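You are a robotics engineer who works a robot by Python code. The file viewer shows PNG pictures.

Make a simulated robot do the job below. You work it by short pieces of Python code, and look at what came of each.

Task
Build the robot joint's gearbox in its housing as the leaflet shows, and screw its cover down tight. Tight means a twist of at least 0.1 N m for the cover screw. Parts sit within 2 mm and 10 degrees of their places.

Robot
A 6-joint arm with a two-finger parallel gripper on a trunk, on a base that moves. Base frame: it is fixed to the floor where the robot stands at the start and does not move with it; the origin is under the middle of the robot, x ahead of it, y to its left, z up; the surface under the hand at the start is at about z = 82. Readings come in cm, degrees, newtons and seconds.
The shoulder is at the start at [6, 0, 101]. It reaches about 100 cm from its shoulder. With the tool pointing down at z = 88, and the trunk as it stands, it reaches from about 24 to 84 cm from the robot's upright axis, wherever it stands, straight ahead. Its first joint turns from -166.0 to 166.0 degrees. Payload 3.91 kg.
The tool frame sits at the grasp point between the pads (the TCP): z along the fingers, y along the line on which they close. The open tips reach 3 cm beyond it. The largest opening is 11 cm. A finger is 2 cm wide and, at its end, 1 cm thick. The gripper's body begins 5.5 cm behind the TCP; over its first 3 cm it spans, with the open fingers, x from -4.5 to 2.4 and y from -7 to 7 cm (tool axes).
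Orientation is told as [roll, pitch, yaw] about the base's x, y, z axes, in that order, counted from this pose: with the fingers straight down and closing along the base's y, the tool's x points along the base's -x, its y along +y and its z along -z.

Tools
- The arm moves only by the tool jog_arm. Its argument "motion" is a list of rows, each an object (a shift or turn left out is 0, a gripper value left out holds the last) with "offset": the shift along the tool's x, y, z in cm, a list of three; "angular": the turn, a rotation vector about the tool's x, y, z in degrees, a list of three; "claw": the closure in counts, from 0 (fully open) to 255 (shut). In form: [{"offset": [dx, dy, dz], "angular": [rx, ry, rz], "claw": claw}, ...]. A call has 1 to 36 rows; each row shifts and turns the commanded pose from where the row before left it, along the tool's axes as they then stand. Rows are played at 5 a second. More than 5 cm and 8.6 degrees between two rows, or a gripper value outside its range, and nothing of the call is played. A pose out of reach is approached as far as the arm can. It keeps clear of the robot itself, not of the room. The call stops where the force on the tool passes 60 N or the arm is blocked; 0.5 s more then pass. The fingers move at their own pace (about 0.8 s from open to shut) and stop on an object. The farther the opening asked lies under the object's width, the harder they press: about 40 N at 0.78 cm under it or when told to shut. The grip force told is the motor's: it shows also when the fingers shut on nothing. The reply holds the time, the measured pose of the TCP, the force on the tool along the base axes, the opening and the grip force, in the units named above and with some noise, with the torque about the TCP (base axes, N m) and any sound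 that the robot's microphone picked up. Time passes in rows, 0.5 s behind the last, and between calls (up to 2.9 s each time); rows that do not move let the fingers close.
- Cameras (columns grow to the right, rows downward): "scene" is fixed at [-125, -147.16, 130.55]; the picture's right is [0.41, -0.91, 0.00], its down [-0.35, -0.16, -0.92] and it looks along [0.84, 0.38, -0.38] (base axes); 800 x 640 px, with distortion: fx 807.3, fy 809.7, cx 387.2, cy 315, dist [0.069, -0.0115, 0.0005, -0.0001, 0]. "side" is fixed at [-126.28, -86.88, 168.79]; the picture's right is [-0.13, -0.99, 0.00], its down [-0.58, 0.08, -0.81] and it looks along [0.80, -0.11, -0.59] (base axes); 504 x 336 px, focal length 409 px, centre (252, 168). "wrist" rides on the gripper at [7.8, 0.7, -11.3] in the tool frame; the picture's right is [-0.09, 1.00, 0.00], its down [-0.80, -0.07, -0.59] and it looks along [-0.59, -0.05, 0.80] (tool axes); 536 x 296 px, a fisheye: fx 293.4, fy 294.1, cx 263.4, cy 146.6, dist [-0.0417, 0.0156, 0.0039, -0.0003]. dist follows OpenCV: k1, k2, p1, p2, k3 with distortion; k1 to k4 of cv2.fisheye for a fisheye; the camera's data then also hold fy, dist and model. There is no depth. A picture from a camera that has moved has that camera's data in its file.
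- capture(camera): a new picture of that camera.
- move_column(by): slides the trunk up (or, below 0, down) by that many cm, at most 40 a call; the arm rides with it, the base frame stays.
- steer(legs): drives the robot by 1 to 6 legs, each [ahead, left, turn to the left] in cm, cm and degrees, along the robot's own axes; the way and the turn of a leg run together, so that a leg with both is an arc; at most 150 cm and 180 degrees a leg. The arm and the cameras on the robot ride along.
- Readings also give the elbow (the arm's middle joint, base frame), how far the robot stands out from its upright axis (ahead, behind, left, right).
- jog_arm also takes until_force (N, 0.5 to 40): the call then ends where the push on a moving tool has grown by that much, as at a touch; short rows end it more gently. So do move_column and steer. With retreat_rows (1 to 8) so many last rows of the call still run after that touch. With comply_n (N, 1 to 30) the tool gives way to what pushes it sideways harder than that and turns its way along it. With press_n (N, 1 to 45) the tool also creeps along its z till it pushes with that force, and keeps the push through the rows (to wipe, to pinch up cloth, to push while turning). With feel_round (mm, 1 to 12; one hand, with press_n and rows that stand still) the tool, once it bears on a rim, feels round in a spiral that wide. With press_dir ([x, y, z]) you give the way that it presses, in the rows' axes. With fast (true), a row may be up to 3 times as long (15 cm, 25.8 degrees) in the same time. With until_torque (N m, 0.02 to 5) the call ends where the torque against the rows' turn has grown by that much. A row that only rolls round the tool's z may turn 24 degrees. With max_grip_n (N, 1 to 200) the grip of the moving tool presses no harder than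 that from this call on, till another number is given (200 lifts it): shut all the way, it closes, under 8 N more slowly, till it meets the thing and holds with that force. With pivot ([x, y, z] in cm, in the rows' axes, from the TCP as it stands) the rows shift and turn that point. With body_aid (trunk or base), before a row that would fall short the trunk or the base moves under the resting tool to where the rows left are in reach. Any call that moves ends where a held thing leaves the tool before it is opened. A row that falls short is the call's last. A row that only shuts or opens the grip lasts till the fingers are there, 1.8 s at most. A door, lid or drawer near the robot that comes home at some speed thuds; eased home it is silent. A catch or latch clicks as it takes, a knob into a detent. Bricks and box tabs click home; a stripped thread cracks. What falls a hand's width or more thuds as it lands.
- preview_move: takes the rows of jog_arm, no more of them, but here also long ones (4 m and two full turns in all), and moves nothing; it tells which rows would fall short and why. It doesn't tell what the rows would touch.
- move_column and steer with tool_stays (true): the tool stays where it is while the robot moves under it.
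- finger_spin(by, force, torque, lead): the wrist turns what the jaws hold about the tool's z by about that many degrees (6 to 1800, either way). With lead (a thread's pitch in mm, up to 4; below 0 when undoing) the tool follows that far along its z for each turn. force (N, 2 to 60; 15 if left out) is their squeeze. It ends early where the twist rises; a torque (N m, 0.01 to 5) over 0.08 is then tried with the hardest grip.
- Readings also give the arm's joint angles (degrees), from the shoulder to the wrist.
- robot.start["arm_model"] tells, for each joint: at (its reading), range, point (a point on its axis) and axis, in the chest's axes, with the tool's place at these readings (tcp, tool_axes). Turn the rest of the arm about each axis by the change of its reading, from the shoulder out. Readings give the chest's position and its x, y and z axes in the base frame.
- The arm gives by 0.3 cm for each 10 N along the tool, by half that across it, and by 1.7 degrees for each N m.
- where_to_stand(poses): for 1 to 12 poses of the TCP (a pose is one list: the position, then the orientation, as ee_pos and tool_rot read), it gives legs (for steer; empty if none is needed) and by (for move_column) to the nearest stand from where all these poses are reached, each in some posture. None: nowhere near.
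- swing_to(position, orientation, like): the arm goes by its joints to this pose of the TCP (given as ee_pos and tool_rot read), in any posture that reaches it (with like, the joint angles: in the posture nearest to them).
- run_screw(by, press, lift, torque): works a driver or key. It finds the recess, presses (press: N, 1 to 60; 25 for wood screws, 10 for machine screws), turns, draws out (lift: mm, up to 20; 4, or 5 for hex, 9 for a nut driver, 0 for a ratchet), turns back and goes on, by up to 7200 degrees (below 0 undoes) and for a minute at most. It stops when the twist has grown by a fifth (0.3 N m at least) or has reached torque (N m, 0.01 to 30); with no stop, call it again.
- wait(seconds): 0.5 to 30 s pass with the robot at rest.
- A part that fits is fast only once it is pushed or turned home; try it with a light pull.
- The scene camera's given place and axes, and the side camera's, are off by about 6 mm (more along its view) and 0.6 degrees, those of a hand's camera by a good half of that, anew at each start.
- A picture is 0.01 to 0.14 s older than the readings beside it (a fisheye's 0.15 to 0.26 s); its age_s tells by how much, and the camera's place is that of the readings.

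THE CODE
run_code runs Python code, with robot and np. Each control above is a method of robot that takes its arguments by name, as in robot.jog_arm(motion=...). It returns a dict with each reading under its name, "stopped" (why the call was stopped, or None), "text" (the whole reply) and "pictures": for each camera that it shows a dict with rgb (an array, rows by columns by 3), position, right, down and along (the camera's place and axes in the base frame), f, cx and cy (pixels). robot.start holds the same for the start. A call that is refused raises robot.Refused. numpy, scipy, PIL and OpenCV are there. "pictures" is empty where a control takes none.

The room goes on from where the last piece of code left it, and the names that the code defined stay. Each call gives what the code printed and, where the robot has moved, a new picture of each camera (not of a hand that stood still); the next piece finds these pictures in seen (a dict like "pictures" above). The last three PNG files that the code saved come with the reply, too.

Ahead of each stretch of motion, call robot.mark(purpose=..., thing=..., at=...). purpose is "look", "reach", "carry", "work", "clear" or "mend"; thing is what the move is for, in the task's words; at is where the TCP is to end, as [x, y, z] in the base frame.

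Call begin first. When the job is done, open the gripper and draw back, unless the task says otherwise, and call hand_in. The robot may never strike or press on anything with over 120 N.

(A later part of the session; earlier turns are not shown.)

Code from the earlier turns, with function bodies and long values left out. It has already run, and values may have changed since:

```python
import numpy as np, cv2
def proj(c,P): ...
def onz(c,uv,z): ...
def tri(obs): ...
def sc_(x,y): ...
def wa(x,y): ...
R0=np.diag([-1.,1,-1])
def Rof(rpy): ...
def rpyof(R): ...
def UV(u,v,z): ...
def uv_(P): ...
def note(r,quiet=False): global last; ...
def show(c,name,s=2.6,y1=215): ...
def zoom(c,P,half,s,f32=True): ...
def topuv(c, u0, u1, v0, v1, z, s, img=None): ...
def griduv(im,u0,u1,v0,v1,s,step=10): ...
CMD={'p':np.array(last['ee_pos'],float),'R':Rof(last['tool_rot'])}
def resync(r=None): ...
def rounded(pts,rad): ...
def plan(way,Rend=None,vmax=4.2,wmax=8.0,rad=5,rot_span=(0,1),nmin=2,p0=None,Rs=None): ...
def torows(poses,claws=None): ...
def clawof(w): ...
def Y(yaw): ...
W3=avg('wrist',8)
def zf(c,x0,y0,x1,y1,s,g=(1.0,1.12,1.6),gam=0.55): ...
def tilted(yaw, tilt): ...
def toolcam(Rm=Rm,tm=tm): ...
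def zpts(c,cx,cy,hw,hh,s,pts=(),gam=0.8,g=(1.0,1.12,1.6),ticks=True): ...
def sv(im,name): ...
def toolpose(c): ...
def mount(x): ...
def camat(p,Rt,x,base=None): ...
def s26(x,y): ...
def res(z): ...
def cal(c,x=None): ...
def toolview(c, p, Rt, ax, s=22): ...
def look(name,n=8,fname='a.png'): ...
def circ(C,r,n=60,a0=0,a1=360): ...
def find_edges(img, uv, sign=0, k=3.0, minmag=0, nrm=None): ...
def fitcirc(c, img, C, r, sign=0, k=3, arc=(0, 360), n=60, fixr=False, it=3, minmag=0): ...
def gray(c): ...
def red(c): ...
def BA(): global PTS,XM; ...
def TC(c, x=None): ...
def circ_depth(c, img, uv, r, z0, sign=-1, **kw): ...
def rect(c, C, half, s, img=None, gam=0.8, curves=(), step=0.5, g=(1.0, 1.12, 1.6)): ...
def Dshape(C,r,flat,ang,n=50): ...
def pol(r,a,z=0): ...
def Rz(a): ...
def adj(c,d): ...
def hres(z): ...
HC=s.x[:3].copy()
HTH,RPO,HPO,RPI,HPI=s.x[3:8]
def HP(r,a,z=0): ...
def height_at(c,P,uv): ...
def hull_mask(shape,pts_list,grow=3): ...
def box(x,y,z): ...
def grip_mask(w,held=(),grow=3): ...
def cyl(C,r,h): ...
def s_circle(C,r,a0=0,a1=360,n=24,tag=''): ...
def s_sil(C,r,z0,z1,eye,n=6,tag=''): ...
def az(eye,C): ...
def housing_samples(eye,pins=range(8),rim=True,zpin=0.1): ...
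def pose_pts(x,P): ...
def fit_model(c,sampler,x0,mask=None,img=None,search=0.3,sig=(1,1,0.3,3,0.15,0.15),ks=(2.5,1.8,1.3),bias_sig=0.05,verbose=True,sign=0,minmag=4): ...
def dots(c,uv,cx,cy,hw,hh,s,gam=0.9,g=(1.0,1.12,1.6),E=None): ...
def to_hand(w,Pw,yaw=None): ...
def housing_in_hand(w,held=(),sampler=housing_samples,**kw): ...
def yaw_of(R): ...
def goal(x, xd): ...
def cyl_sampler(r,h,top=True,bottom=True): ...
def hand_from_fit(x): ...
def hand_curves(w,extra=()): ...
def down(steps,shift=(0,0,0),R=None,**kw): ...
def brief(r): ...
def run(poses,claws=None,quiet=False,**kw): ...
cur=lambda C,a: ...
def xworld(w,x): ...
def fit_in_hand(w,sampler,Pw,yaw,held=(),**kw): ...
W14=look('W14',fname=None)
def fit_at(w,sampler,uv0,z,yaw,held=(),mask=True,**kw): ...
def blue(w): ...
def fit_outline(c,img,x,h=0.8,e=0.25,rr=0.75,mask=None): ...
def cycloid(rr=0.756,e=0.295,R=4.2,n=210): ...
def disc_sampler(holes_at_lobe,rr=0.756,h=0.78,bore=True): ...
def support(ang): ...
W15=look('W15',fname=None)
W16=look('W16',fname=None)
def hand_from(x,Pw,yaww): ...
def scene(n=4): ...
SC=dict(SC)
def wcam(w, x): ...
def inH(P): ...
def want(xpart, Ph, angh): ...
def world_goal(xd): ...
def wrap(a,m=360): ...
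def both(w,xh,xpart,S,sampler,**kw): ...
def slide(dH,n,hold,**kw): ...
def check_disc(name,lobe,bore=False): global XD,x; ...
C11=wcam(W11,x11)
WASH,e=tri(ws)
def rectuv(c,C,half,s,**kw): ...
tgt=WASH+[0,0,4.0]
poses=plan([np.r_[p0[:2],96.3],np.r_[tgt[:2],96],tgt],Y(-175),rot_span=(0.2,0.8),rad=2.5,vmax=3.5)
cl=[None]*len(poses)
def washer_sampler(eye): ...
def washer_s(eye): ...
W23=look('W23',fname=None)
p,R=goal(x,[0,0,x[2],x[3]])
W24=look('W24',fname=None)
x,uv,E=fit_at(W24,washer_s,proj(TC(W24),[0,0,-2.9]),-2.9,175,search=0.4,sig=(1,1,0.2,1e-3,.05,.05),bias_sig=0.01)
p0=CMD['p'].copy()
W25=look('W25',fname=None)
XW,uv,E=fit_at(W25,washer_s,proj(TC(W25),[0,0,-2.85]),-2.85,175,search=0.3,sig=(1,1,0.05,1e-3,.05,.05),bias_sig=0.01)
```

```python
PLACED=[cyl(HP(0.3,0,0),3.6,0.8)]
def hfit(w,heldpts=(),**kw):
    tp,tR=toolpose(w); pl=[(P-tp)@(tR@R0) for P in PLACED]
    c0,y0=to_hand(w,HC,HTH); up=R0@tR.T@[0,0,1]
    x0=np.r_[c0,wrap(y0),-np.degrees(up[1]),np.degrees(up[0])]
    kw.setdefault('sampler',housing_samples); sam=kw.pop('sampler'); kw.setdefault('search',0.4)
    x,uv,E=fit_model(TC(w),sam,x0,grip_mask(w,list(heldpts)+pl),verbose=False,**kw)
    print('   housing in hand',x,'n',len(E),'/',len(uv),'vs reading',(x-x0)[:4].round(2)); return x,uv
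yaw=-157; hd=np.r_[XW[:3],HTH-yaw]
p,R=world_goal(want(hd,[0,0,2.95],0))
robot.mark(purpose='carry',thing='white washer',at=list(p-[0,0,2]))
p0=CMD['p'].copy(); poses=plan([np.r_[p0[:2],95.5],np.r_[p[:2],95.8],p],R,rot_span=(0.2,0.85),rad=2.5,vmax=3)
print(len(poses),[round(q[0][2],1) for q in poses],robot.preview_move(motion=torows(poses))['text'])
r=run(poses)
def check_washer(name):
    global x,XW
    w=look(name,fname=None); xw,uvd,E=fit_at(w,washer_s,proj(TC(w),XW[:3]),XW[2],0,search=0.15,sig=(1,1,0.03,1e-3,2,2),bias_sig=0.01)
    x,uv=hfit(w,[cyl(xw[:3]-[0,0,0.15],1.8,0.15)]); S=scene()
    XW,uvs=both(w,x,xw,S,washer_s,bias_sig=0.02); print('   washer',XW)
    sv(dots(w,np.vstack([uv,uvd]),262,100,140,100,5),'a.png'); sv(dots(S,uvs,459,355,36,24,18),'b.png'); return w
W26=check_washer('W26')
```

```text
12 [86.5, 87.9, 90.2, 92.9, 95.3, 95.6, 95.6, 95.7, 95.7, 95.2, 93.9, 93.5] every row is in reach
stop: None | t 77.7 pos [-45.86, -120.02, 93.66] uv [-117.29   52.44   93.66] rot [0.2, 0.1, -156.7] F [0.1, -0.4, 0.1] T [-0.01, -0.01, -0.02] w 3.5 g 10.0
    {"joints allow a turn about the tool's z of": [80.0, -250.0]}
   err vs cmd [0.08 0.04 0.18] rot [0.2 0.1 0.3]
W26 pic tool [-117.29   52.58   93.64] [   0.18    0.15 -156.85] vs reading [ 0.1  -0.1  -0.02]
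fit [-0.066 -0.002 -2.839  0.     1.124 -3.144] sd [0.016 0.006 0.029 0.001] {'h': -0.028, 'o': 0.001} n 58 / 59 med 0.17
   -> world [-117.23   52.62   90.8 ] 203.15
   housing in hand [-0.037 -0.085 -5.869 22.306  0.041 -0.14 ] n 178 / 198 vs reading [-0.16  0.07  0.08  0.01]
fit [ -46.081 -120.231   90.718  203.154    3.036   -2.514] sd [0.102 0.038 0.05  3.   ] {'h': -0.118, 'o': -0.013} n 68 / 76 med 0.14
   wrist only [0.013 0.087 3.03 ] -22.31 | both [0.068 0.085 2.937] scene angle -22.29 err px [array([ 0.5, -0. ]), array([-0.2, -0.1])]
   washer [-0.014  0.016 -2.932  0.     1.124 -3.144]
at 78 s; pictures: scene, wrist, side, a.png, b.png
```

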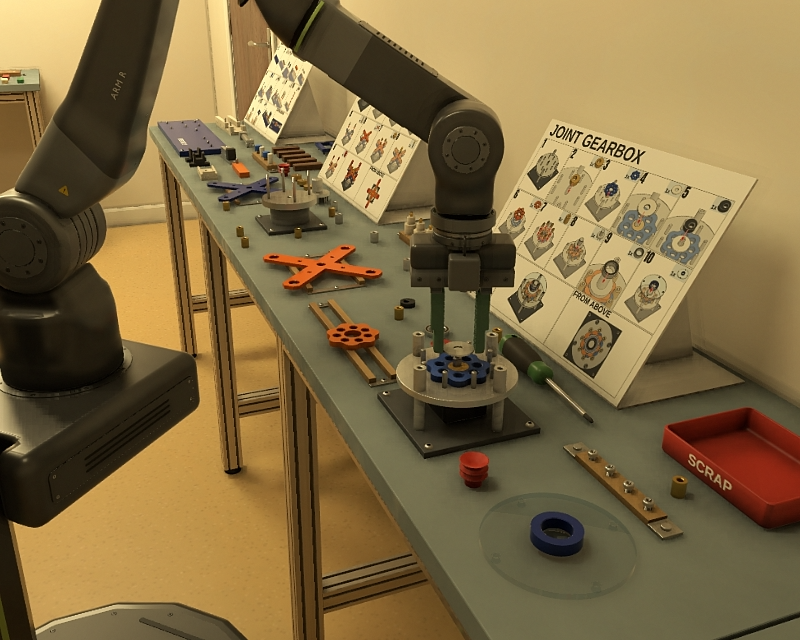

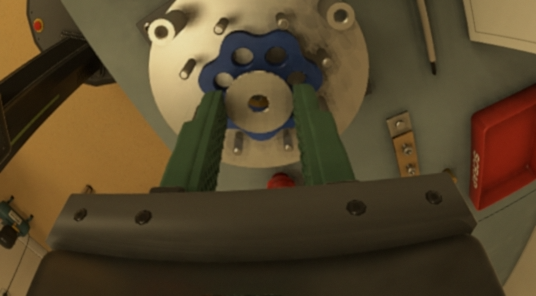

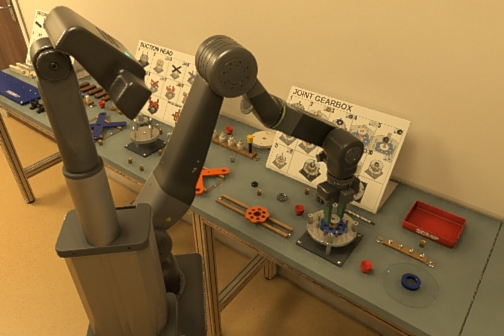

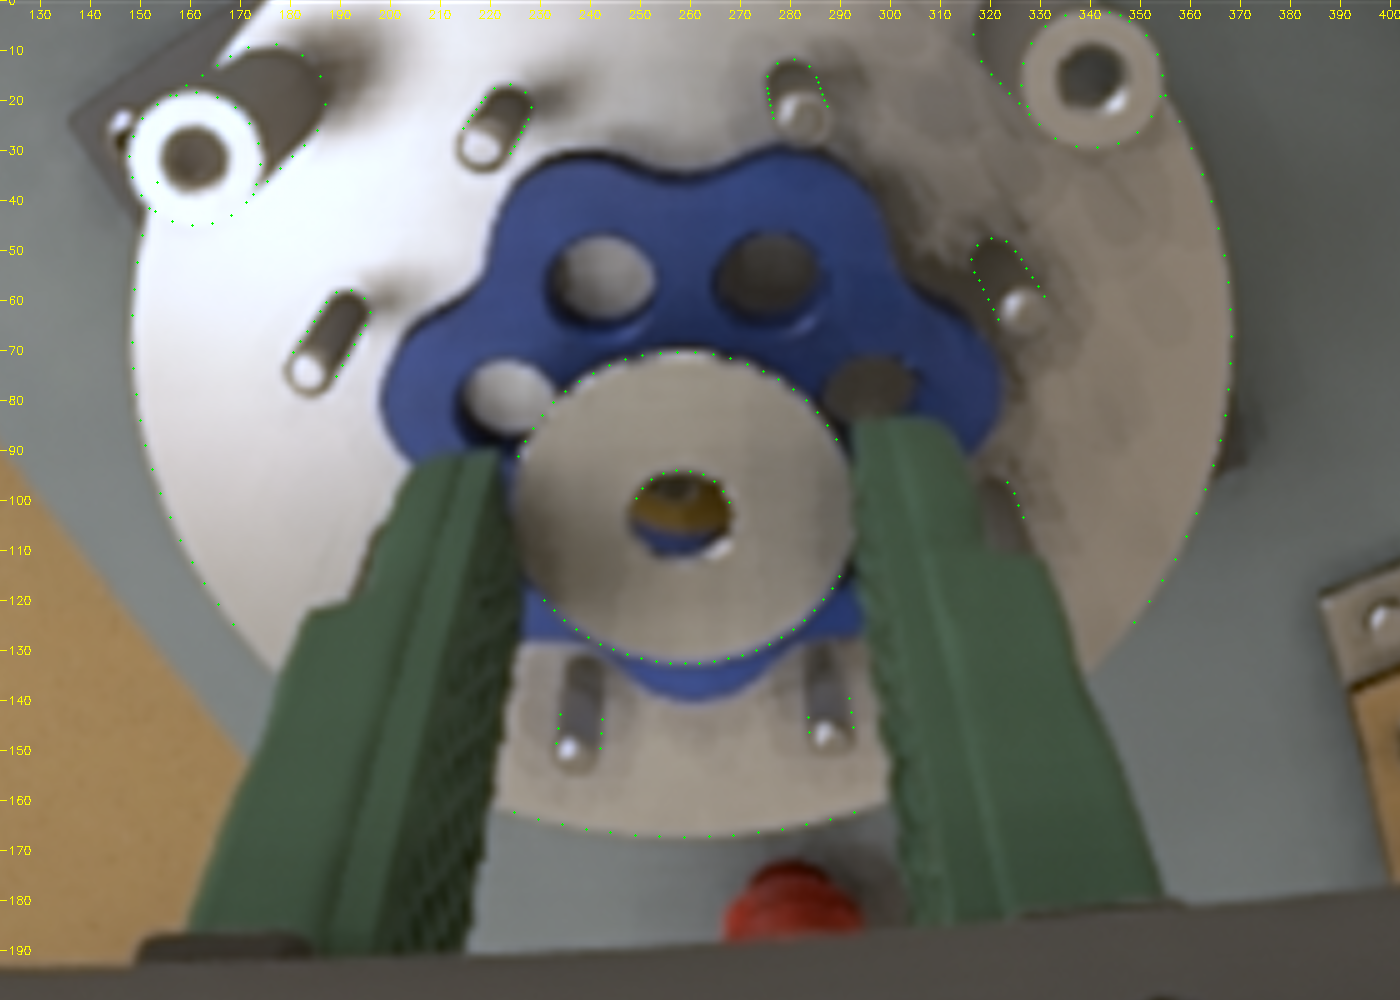

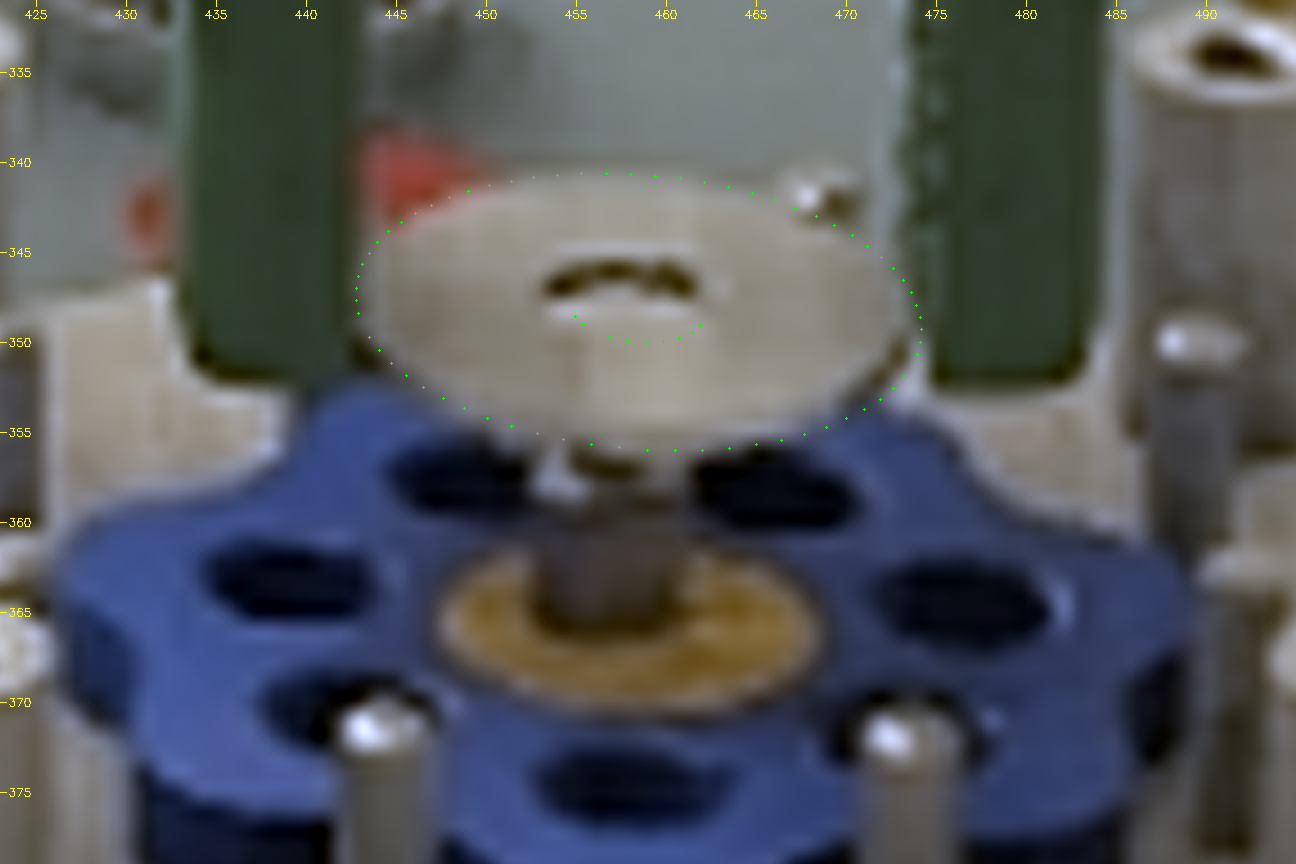

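```python
r=down([0.15,0.3,0.3,0.2,0.15,0.15,0.15,0.2,0.2,0.12],shift=Rz(HTH)@[-0.04,-0.086,0],until_force=2.5)
W27=check_washer('W27')
```

```text
stop: None | t 80.0 pos [-45.94, -120.08, 91.6] uv [-117.39   52.42   91.6 ] rot [0.2, 0.2, -156.7] F [1.3, -0.8, 0.9] T [-0.04, -0.05, -0.03] w 3.5 g 10.0
    {"joints allow a turn about the tool's z of": [80.0, -250.0]}
   err vs cmd [ 0.03 -0.11  0.04] rot [0.2 0.2 0.3]
W27 pic tool [-117.24   52.41   91.74] [   0.28    0.15 -156.91] vs reading [0.1  0.12 0.14]
fit [-0.011 -0.017 -2.928 -0.     1.36  -0.089] sd [0.018 0.007 0.031 0.001] {'h': -0.016, 'o': 0.017} n 55 / 58 med 0.18
   -> world [-117.22   52.41   88.81] 203.09
   housing in hand [-0.01   0.065 -4.037 22.32  -0.046 -0.133] n 159 / 184 vs reading [-0.12  0.04  0.01 -0.03]
fit [ -45.987 -119.999   88.798  203.092    0.115   -2.596] sd [0.096 0.034 0.05  3.   ] {'h': -0.011, 'o': -0.007} n 73 / 76 med 0.08
   wrist only [-0.03  -0.077  1.109] -22.32 | both [-0.017 -0.071  1.092] scene angle -22.35 err px [array([ 0.2, -0. ]), array([-0.1, -0. ])]
   washer [-0.001 -0.006 -2.945 -0.     1.36  -0.089]
at 80 s; pictures: scene, wrist, side, a.png, b.png
```

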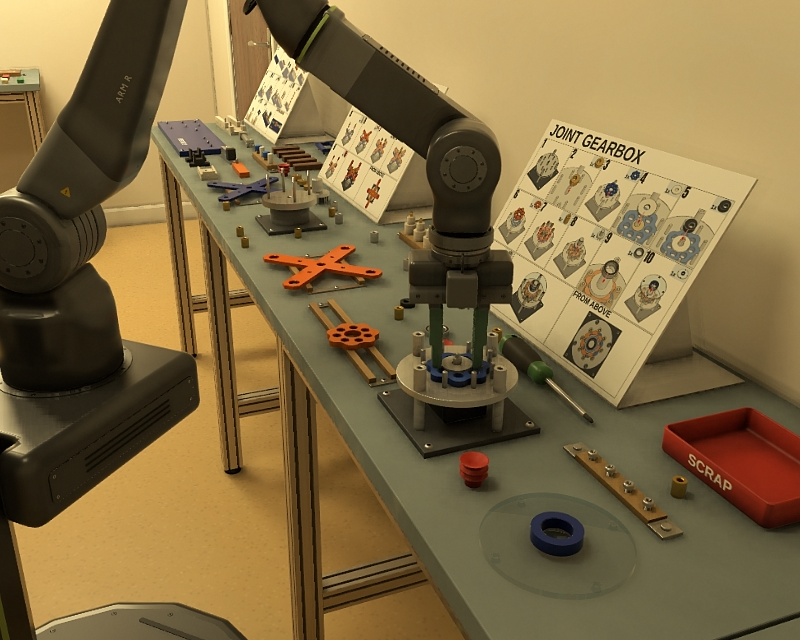

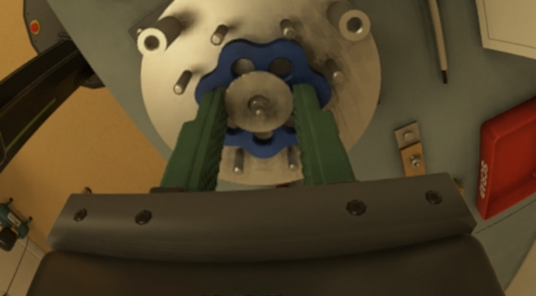

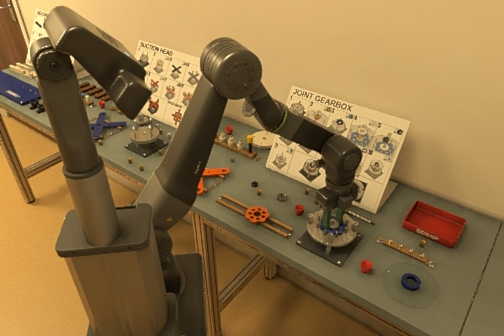

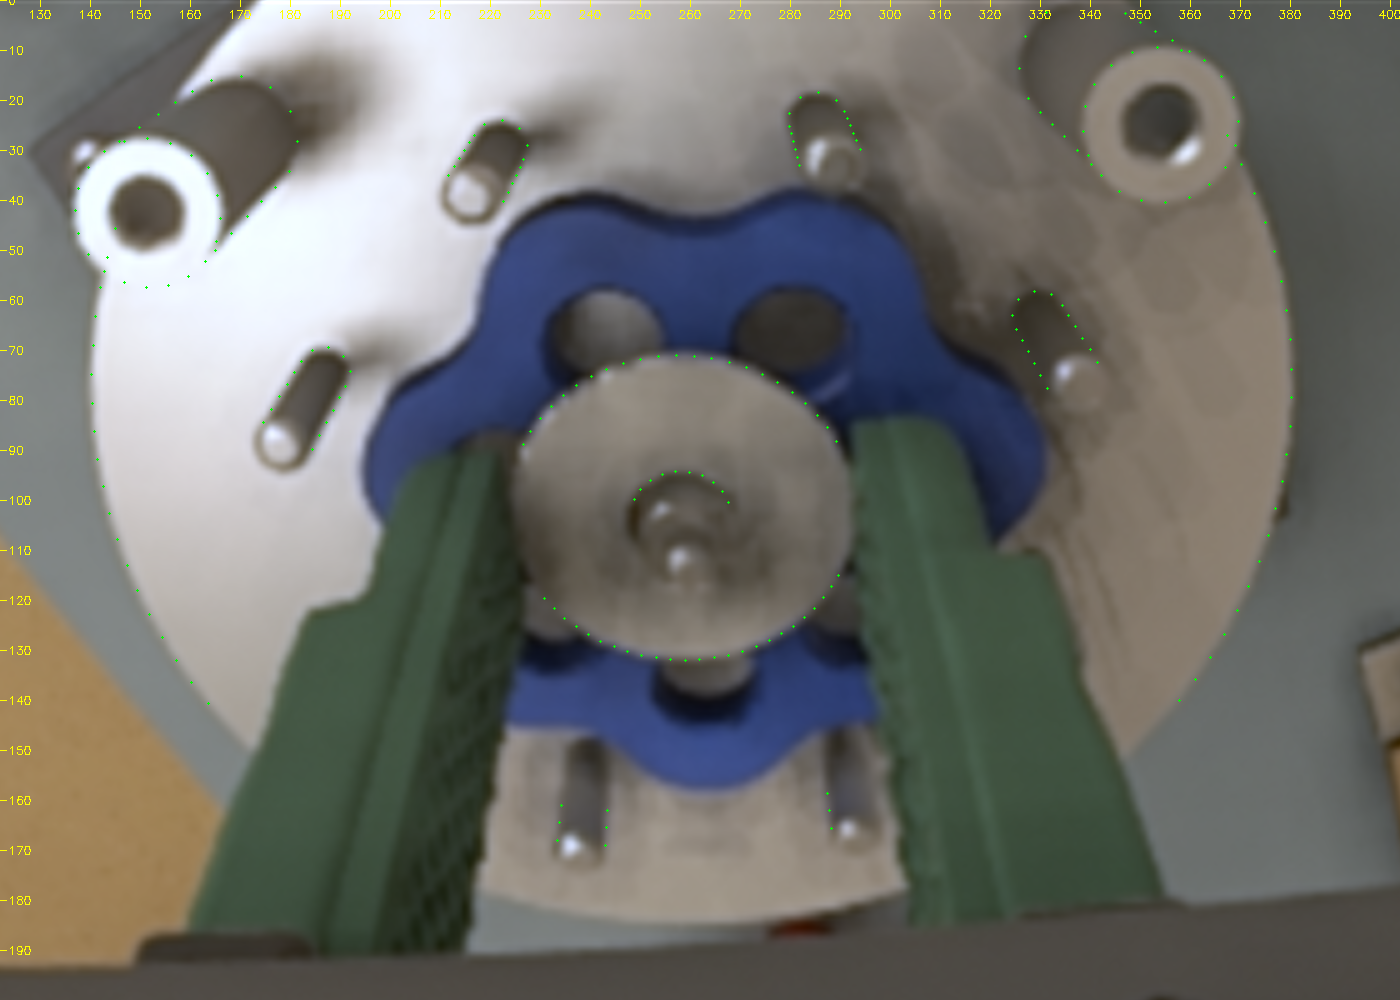

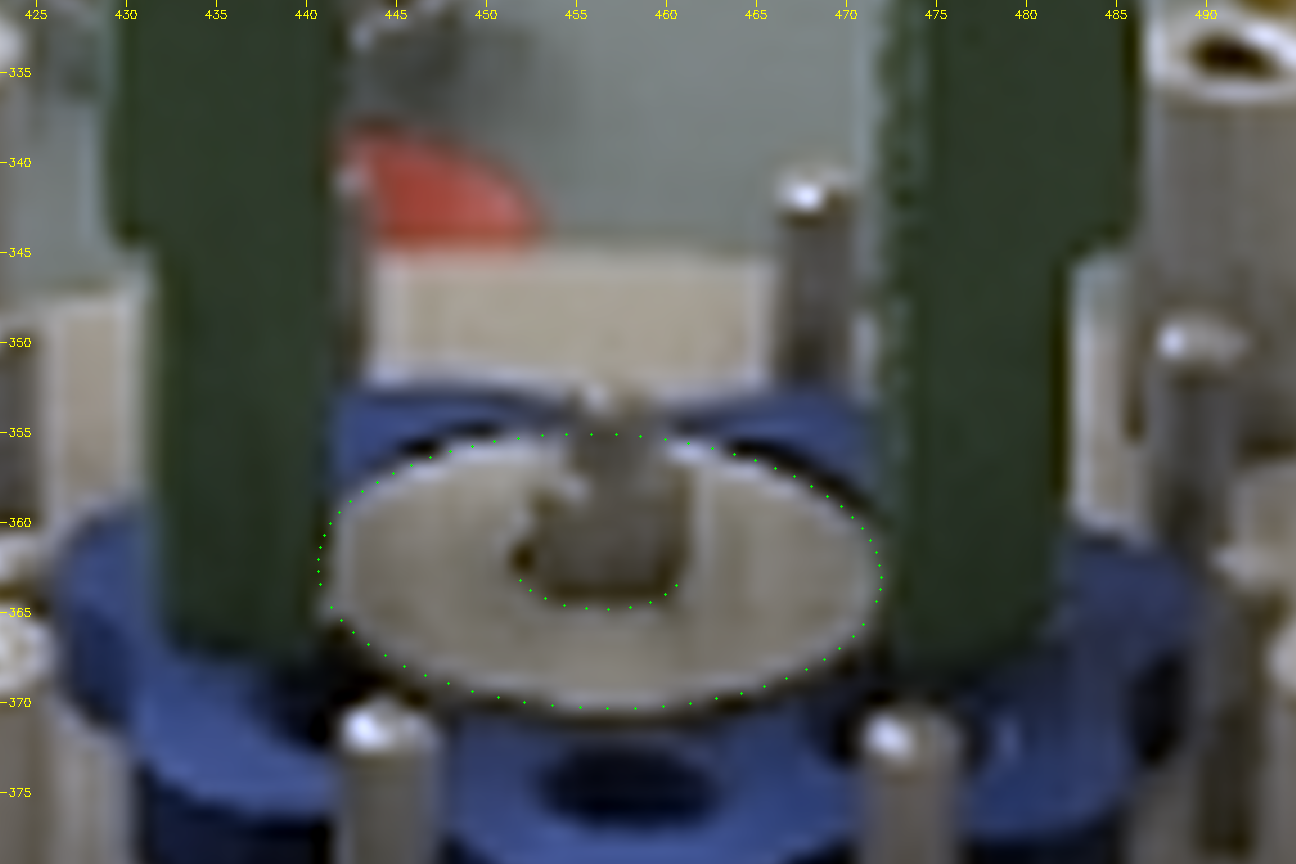

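```python
robot.mark(purpose='clear',thing='white washer',at=list(CMD['p']+[0,0,4]))
r=run([(CMD['p'].copy(),CMD['R'])],[clawof(4.2)],quiet=True)
W28=check_washer('W28')
C14,C15,C16=cal(W14),cal(W15),cal(W16)
P,e=tri([(SC,sc_(194,78)),(cal(W3),s26(476,186)),(C11,s26(84,139))]); print(uv_(P),e)
ims=[]
for c,uv in ((C14,(447,54)),(C15,(464,71)),(C16,(464,75)),(cal(W3),s26(476,186))):
    Cb=onz(c,uv,82.75); print(uv_(Cb)); ims.append(rect(c,Cb,1.7,100,gam=0.45,curves=[circ(Cb,1.2)]))
sv(np.hstack(ims),'c.png')
```

```text
{'mean force': [-0.06, -0.15, 0.8], "joints allow a turn about the tool's z of": [80.0, -250.0]}
W28 pic tool [-117.21   52.44   91.65] [   0.25    0.15 -156.73] vs reading [ 0.04 -0.04  0.04]
fit [ 0.01   0.02  -2.939 -0.     0.146 -1.554] sd [0.018 0.005 0.032 0.001] {'h': 0.004, 'o': 0.02} n 75 / 76 med 0.08
   -> world [-117.22   52.47   88.71] 203.27
   housing in hand [ 0.028  0.094 -3.855 22.325  0.041 -0.178] n 160 / 188 vs reading [-0.12  0.09  0.1   0.15]
fit [ -45.754 -119.91    88.61   203.122   -0.004   -0.252] sd [0.095 0.033 0.05  3.   ] {'h': 0.003, 'o': 0.004} n 74 / 76 med 0.07
   wrist only [-0.041 -0.062  0.916] -22.33 | both [-0.077 -0.04   0.994] scene angle -22.32 err px [array([ 0., -0.]), array([-0., -0.])]
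   washer [-0.032  0.026 -2.861 -0.     0.146 -1.554]
[-84.55  59.8   82.7 ] [array([0.5, 0.5]), array([-0.1, -0.3]), array([-0.7,  0.7])]
[-84.14  59.9   82.75]
[-84.05  59.65  82.75]
[-84.19  59.67  82.75]
[-84.52  59.81  82.75]
at 81 s; pictures: scene, wrist, side, a.png, b.png, c.png
```

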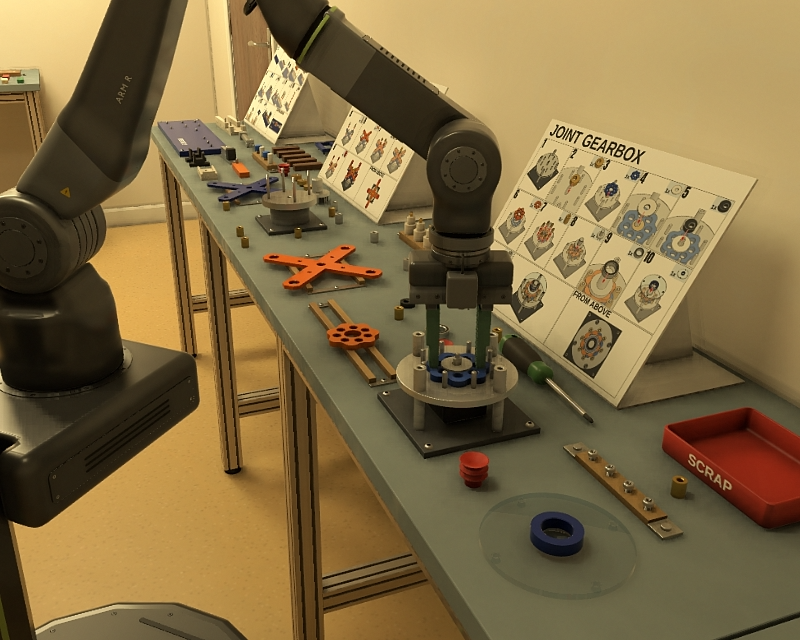

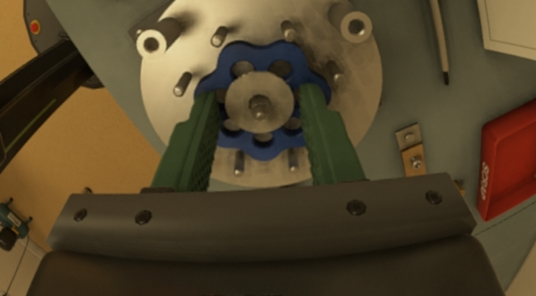

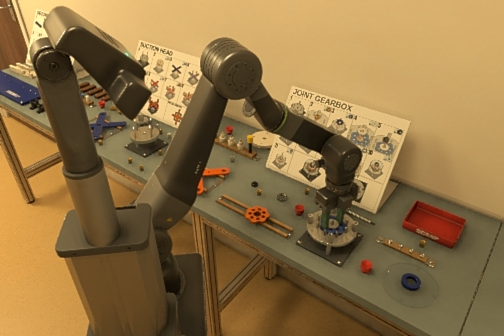

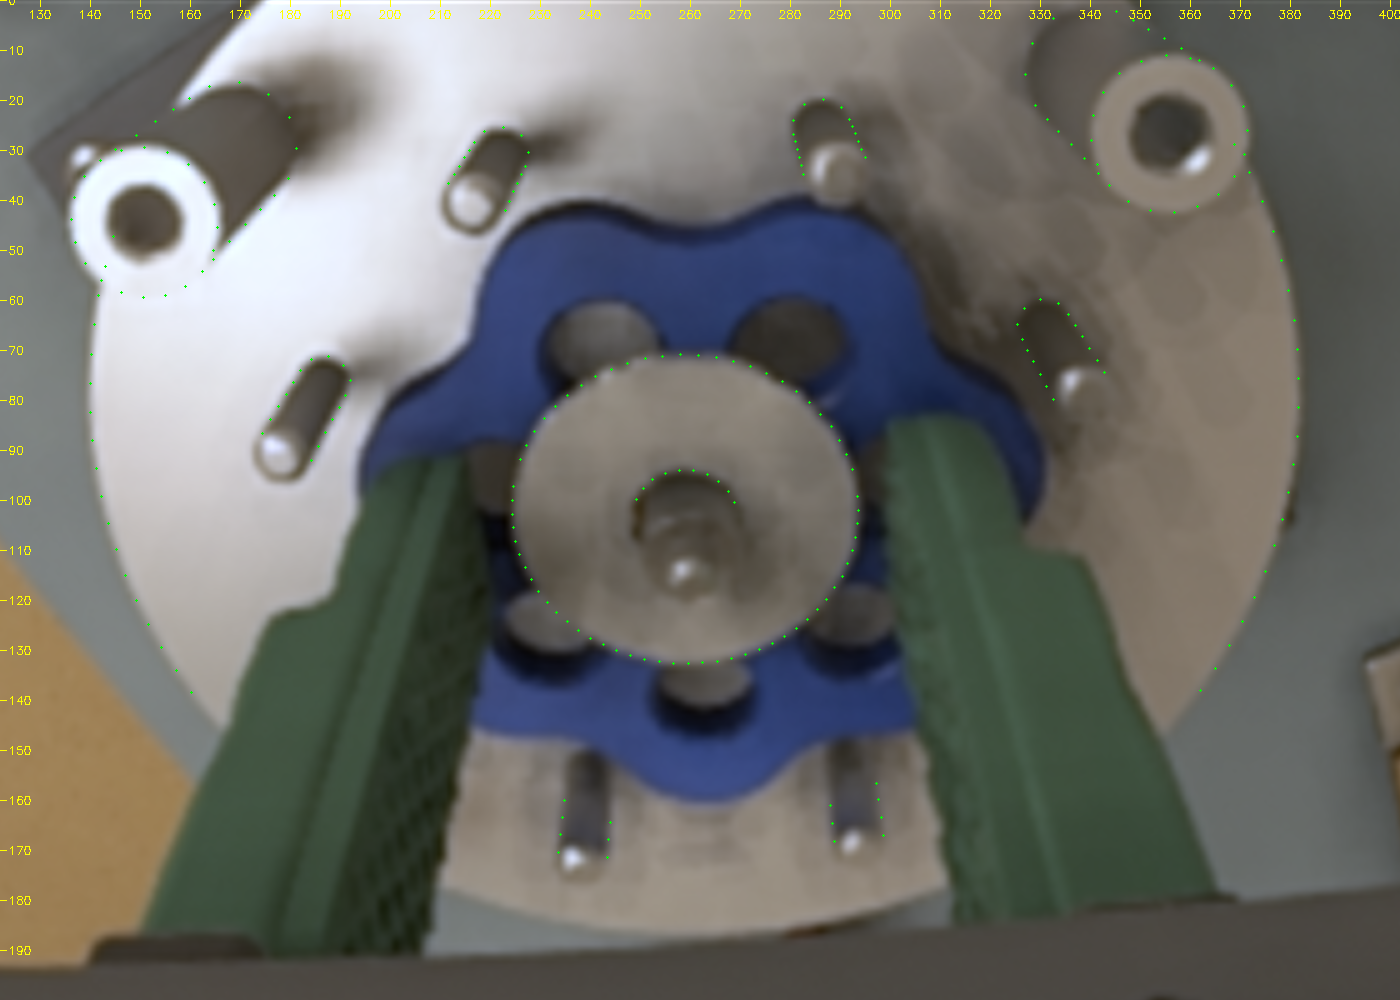

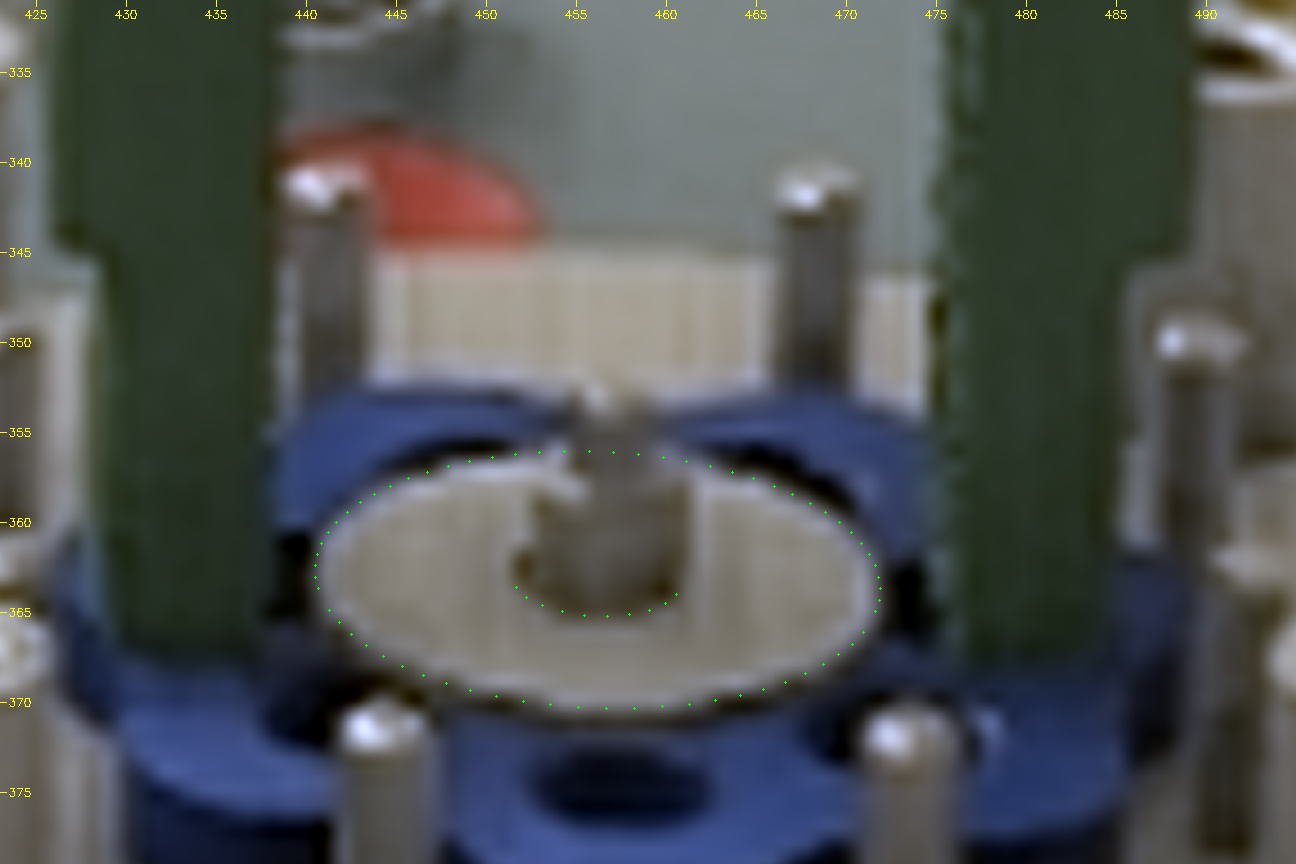

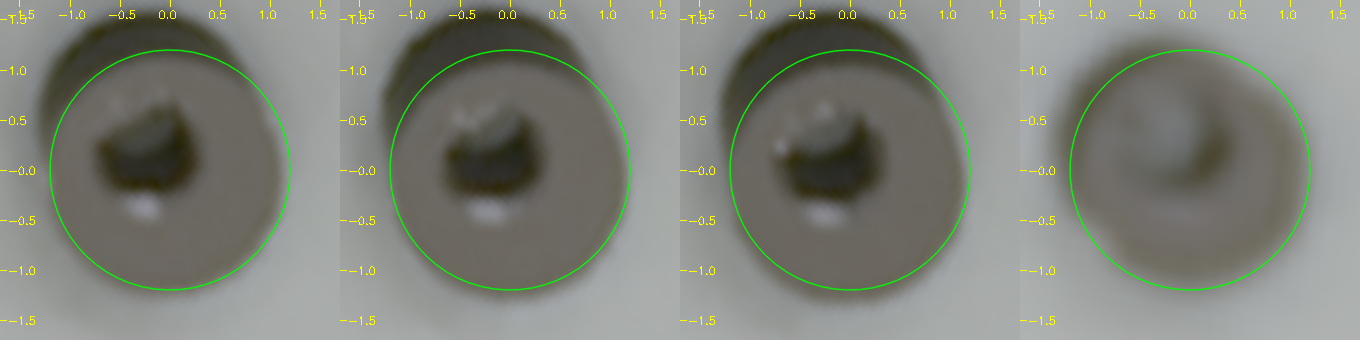

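```python
BLK=UV(-84.45,59.8,82.75)
robot.mark(purpose='reach',thing='black cam',at=list(BLK+[0,0,2.35]))
p0=CMD['p'].copy(); tgt=BLK+[0,0,3.7]
poses=plan([np.r_[p0[:2],96],np.r_[tgt[:2],94.5],tgt],Y(-152),rot_span=(0.2,0.8),rad=3)
print(len(poses),[round(p[0][2],1) for p in poses],robot.preview_move(motion=torows(poses))['text'])
cl=[None]*len(poses); cl[4]=clawof(3.5)
r=run(poses,cl,max_grip_n=40)
W29=look('W29',n=16,fname=None); x,uv,E=fit_in_hand(W29,cyl_sampler(1.2,0.8),BLK,0,search=0.5,sig=(1,1,0.2,1e-3,.05,.05),bias_sig=0.01,minmag=2)
sv(dots(W29,uv,260,95,50,40,12,gam=0.5),'a.png'); sv(rect(TC(W29),x[:3],1.5,250,gam=0.5,g=(1.5,1.7,2.4),curves=[circ(x[:3],1.2),x[:3]]),'b.png')
```

```text
14 [92.2, 94.2, 95.9, 95.7, 95.5, 95.3, 95.2, 95.0, 94.8, 94.6, 92.4, 89.1, 87.1, 86.4] every row is in reach
stop: None | t 85.3 pos [-17.45, -101.89, 86.45] uv [-84.39  59.71  86.45] rot [0.0, -0.1, -152.0] F [0.2, -0.4, -0.7] T [0.01, -0.02, -0.01] w 3.49 g 0.1
    {"joints allow a turn about the tool's z of": [50.0, -290.0]}
   err vs cmd [-0.02  0.11  0.  ] rot [ 0.  -0.1  0. ]
W29 pic tool [-84.28  59.76  86.43] [   0.01   -0.26 -152.07] vs reading [ 0.12  0.04 -0.02]
fit [  0.014   0.079  -3.804 152.069  -0.007   0.259] sd [0.059 0.008 0.118 0.001] {'c': -0.002} n 61 / 76 med 0.06
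   -> world [-84.33  59.83  82.62] 360.0
at 85 s; pictures: scene, wrist, side, a.png, b.png
```

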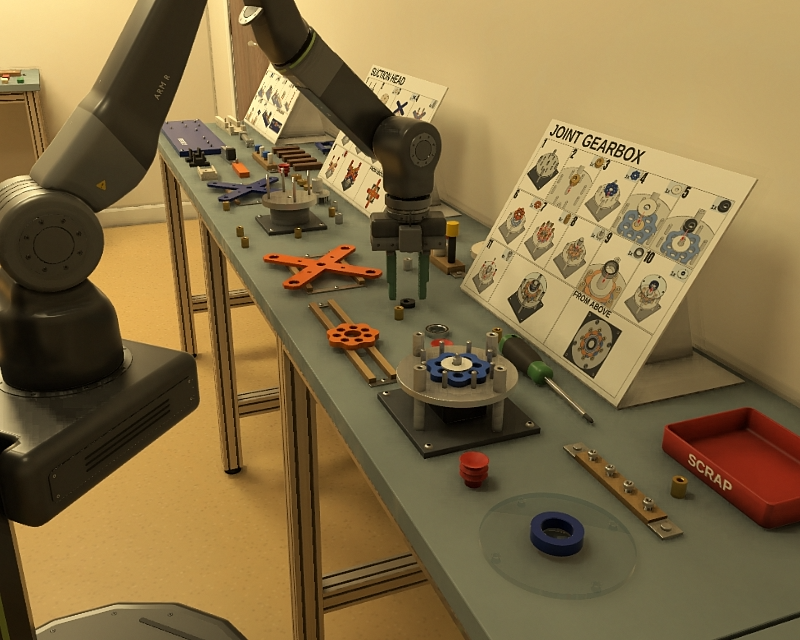

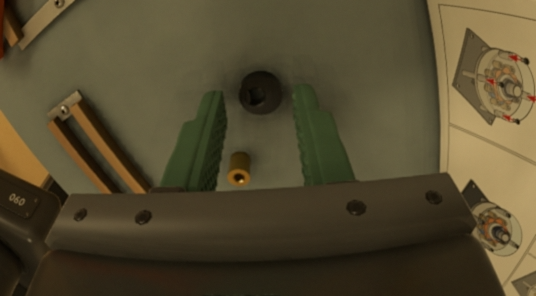

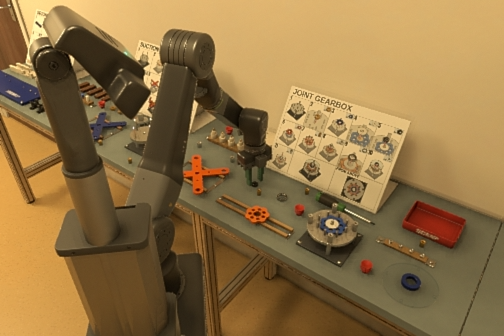

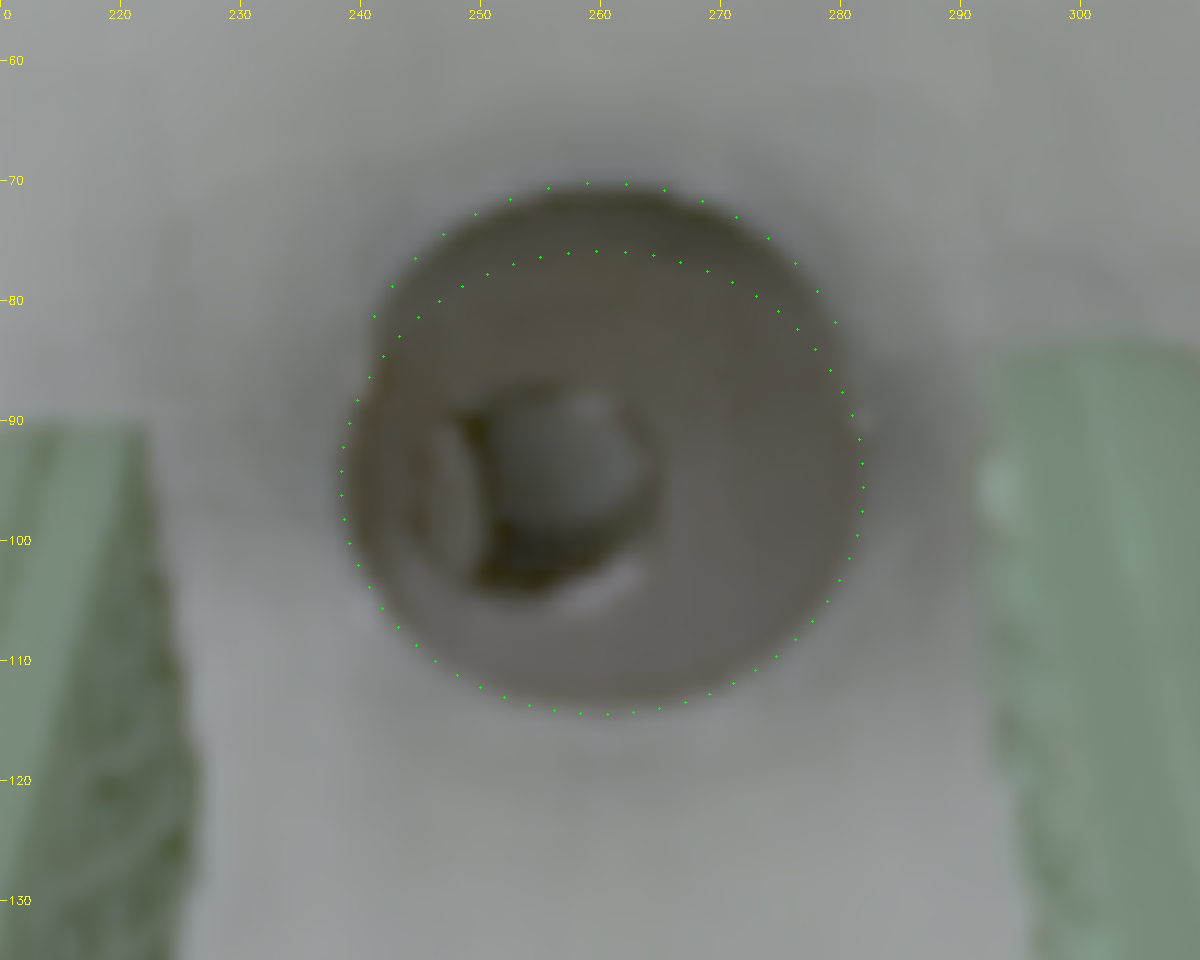

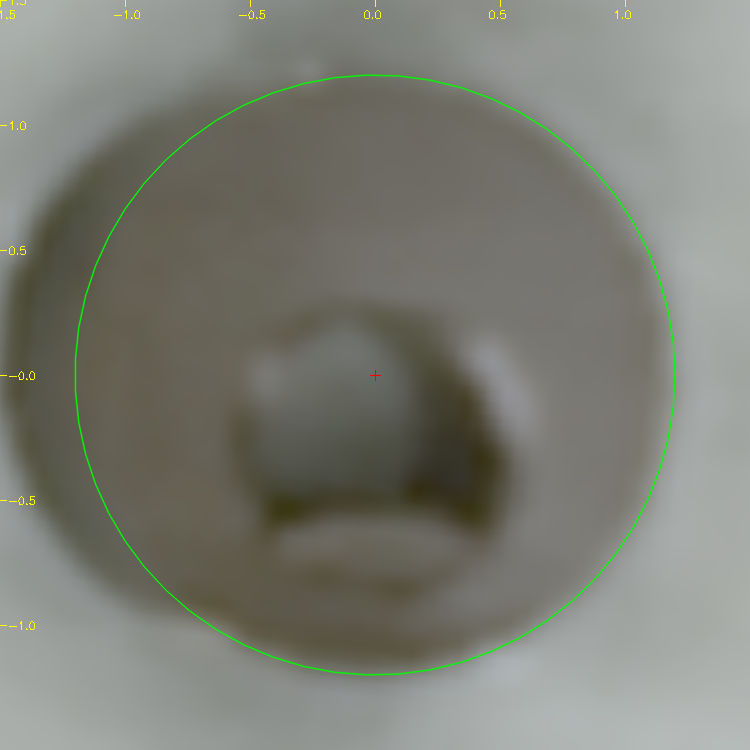

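```python
p,R=goal(np.r_[x[0]-0.02,x[1],-3.76,0],[0,0,-2.36,0])
r=down([0.3,0.5,0.35,0.25],shift=np.r_[(p-CMD['p'])[:2],0],until_force=4)
W30=look('W30',n=16,fname=None); x,uv,E=fit_at(W30,cyl_sampler(1.2,0.8),proj(TC(W30),[0,0,-2.36]),-2.36,0,search=0.3,sig=(1,1,0.3,1e-3,.05,.05),bias_sig=0.01,minmag=2)
a=rect(TC(W30),x[:3],1.5,200,gam=0.5,g=(1.5,1.7,2.4),curves=[circ(x[:3],1.2),x[:3]])
if -2.6<x[2]<-2.1:
    r=run([(CMD['p'].copy(),CMD['R'])]*2,[255,None])
    W31=look('W31',n=16,fname=None); x,uv,E=fit_at(W31,cyl_sampler(1.2,0.8),proj(TC(W30),x[:3]),x[2],0,search=0.2,sig=(1,1,0.1,1e-3,.05,.05),bias_sig=0.01,minmag=2,mask=False)
    a=np.hstack([a,rect(TC(W31),x[:3],1.5,200,gam=0.5,g=(1.5,1.7,2.4),curves=[circ(x[:3],1.2),x[:3]])])
sv(a,'b.png')
```

```text
stop: None | t 86.4 pos [-17.38, -102.0, 85.2] uv [-84.41  59.84  85.2 ] rot [0.0, -0.2, -152.0] F [0.8, -0.3, 0.0] T [0.01, 0.0, 0.01] w 3.49 g 0.1
    {"joints allow a turn about the tool's z of": [50.0, -290.0]}
   err vs cmd [0.01 0.07 0.15] rot [ 0.  -0.2  0. ]
W30 pic tool [-84.32  59.91  85.12] [  -0.09   -0.17 -152.  ] vs reading [ 0.12  0.02 -0.08]
fit [-0.007 -0.095 -2.657 -0.     0.088  0.167] sd [0.06  0.01  0.112 0.001] {'c': -0.001} n 62 / 76 med 0.06
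   -> world [-84.29  59.81  82.47] 208.0
at 86 s; pictures: scene, wrist, side, b.png
```

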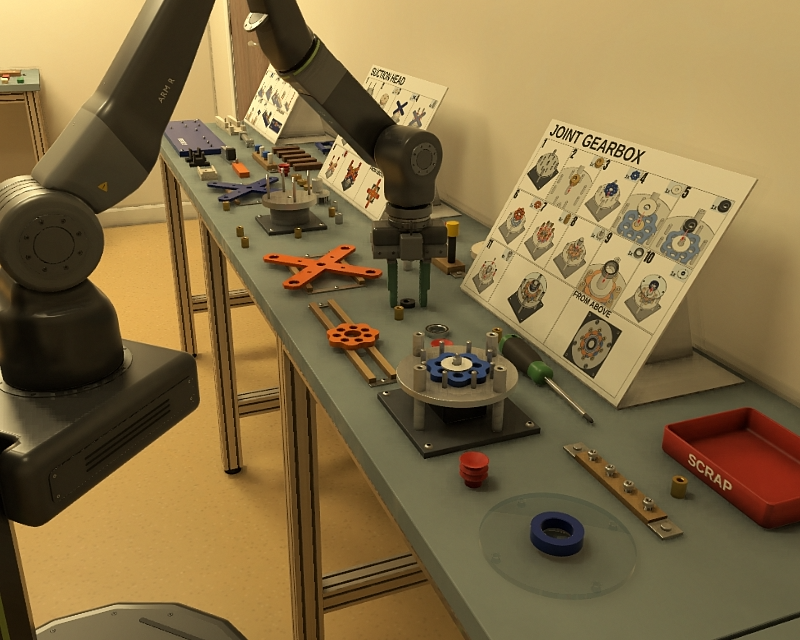

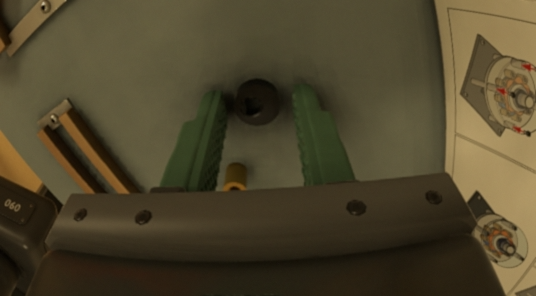

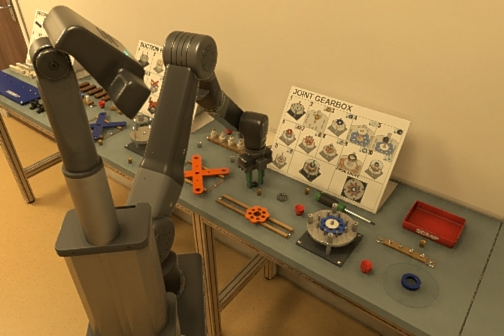

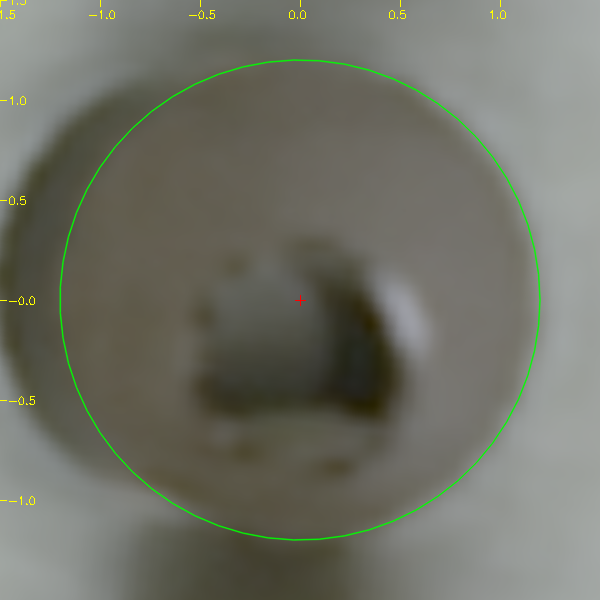

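```python
p,R=goal(x,[x[0],-0.03,x[2]+0.15,0])
r=run([(p,R)]*3,[None,255,None])
W31=look('W31',n=16,fname=None); x,uv,E=fit_at(W31,cyl_sampler(1.2,0.8),proj(TC(W30),[0,0,-2.4]),-2.4,0,search=0.2,sig=(1,1,0.3,1e-3,.05,.05),bias_sig=0.01,minmag=2,mask=False)
sv(rect(TC(W31),x[:3],1.5,250,gam=0.5,g=(1.5,1.7,2.4),curves=[circ(x[:3],1.2),x[:3]]),'b.png')
S=scene(8); xs,uvs,_=fit_model(S,cyl_sampler(1.2,0.8),np.r_[BLK,0],search=0.3,sig=(1,1,0.01,1e-3,.01,.01),bias_sig=0.02)
ims=[]
for zz in (-2.25,-2.5):
    P=onz(TC(W31),proj(TC(W31),x[:3]),zz); p_,Hw=hand_from(np.r_[P,0,0,0],xs[:3],-152); ims.append(zpts(S,408,297,19,16,18,[proj(S,c_@Hw.T+p_) for c_ in hand_curves(W31)],gam=0.6))
sv(np.hstack(ims),'a.png')
```

```text
stop: None | t 87.5 pos [-17.31, -101.99, 84.97] uv [-84.36  59.88  84.97] rot [0.0, -0.1, -152.0] F [1.1, -0.7, 3.3] T [0.01, -0.03, 0.0] w 2.26 g 40.2
    {'mean force': [0.15, -1.41, 2.63], "joints allow a turn about the tool's z of": [50.0, -290.0]}
   err vs cmd [0.11 0.02 0.07] rot [ 0.  -0.1  0. ]
W31 pic tool [-84.32  59.79  84.99] [  -0.02   -0.08 -152.1 ] vs reading [-0.04  0.08  0.02]
fit [ 0.057 -0.003 -2.433  0.     0.021  0.081] sd [0.056 0.009 0.101 0.001] {'c': -0.001} n 65 / 76 med 0.06
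   -> world [-84.38  59.77  82.56] 207.9
fit [ -17.409 -102.025   82.75     0.       0.      -0.   ] sd [0.034 0.024 0.01  0.001] {'c': -0.053} n 70 / 76 med 0.1
at 88 s; pictures: scene, wrist, side, b.png, a.png
```

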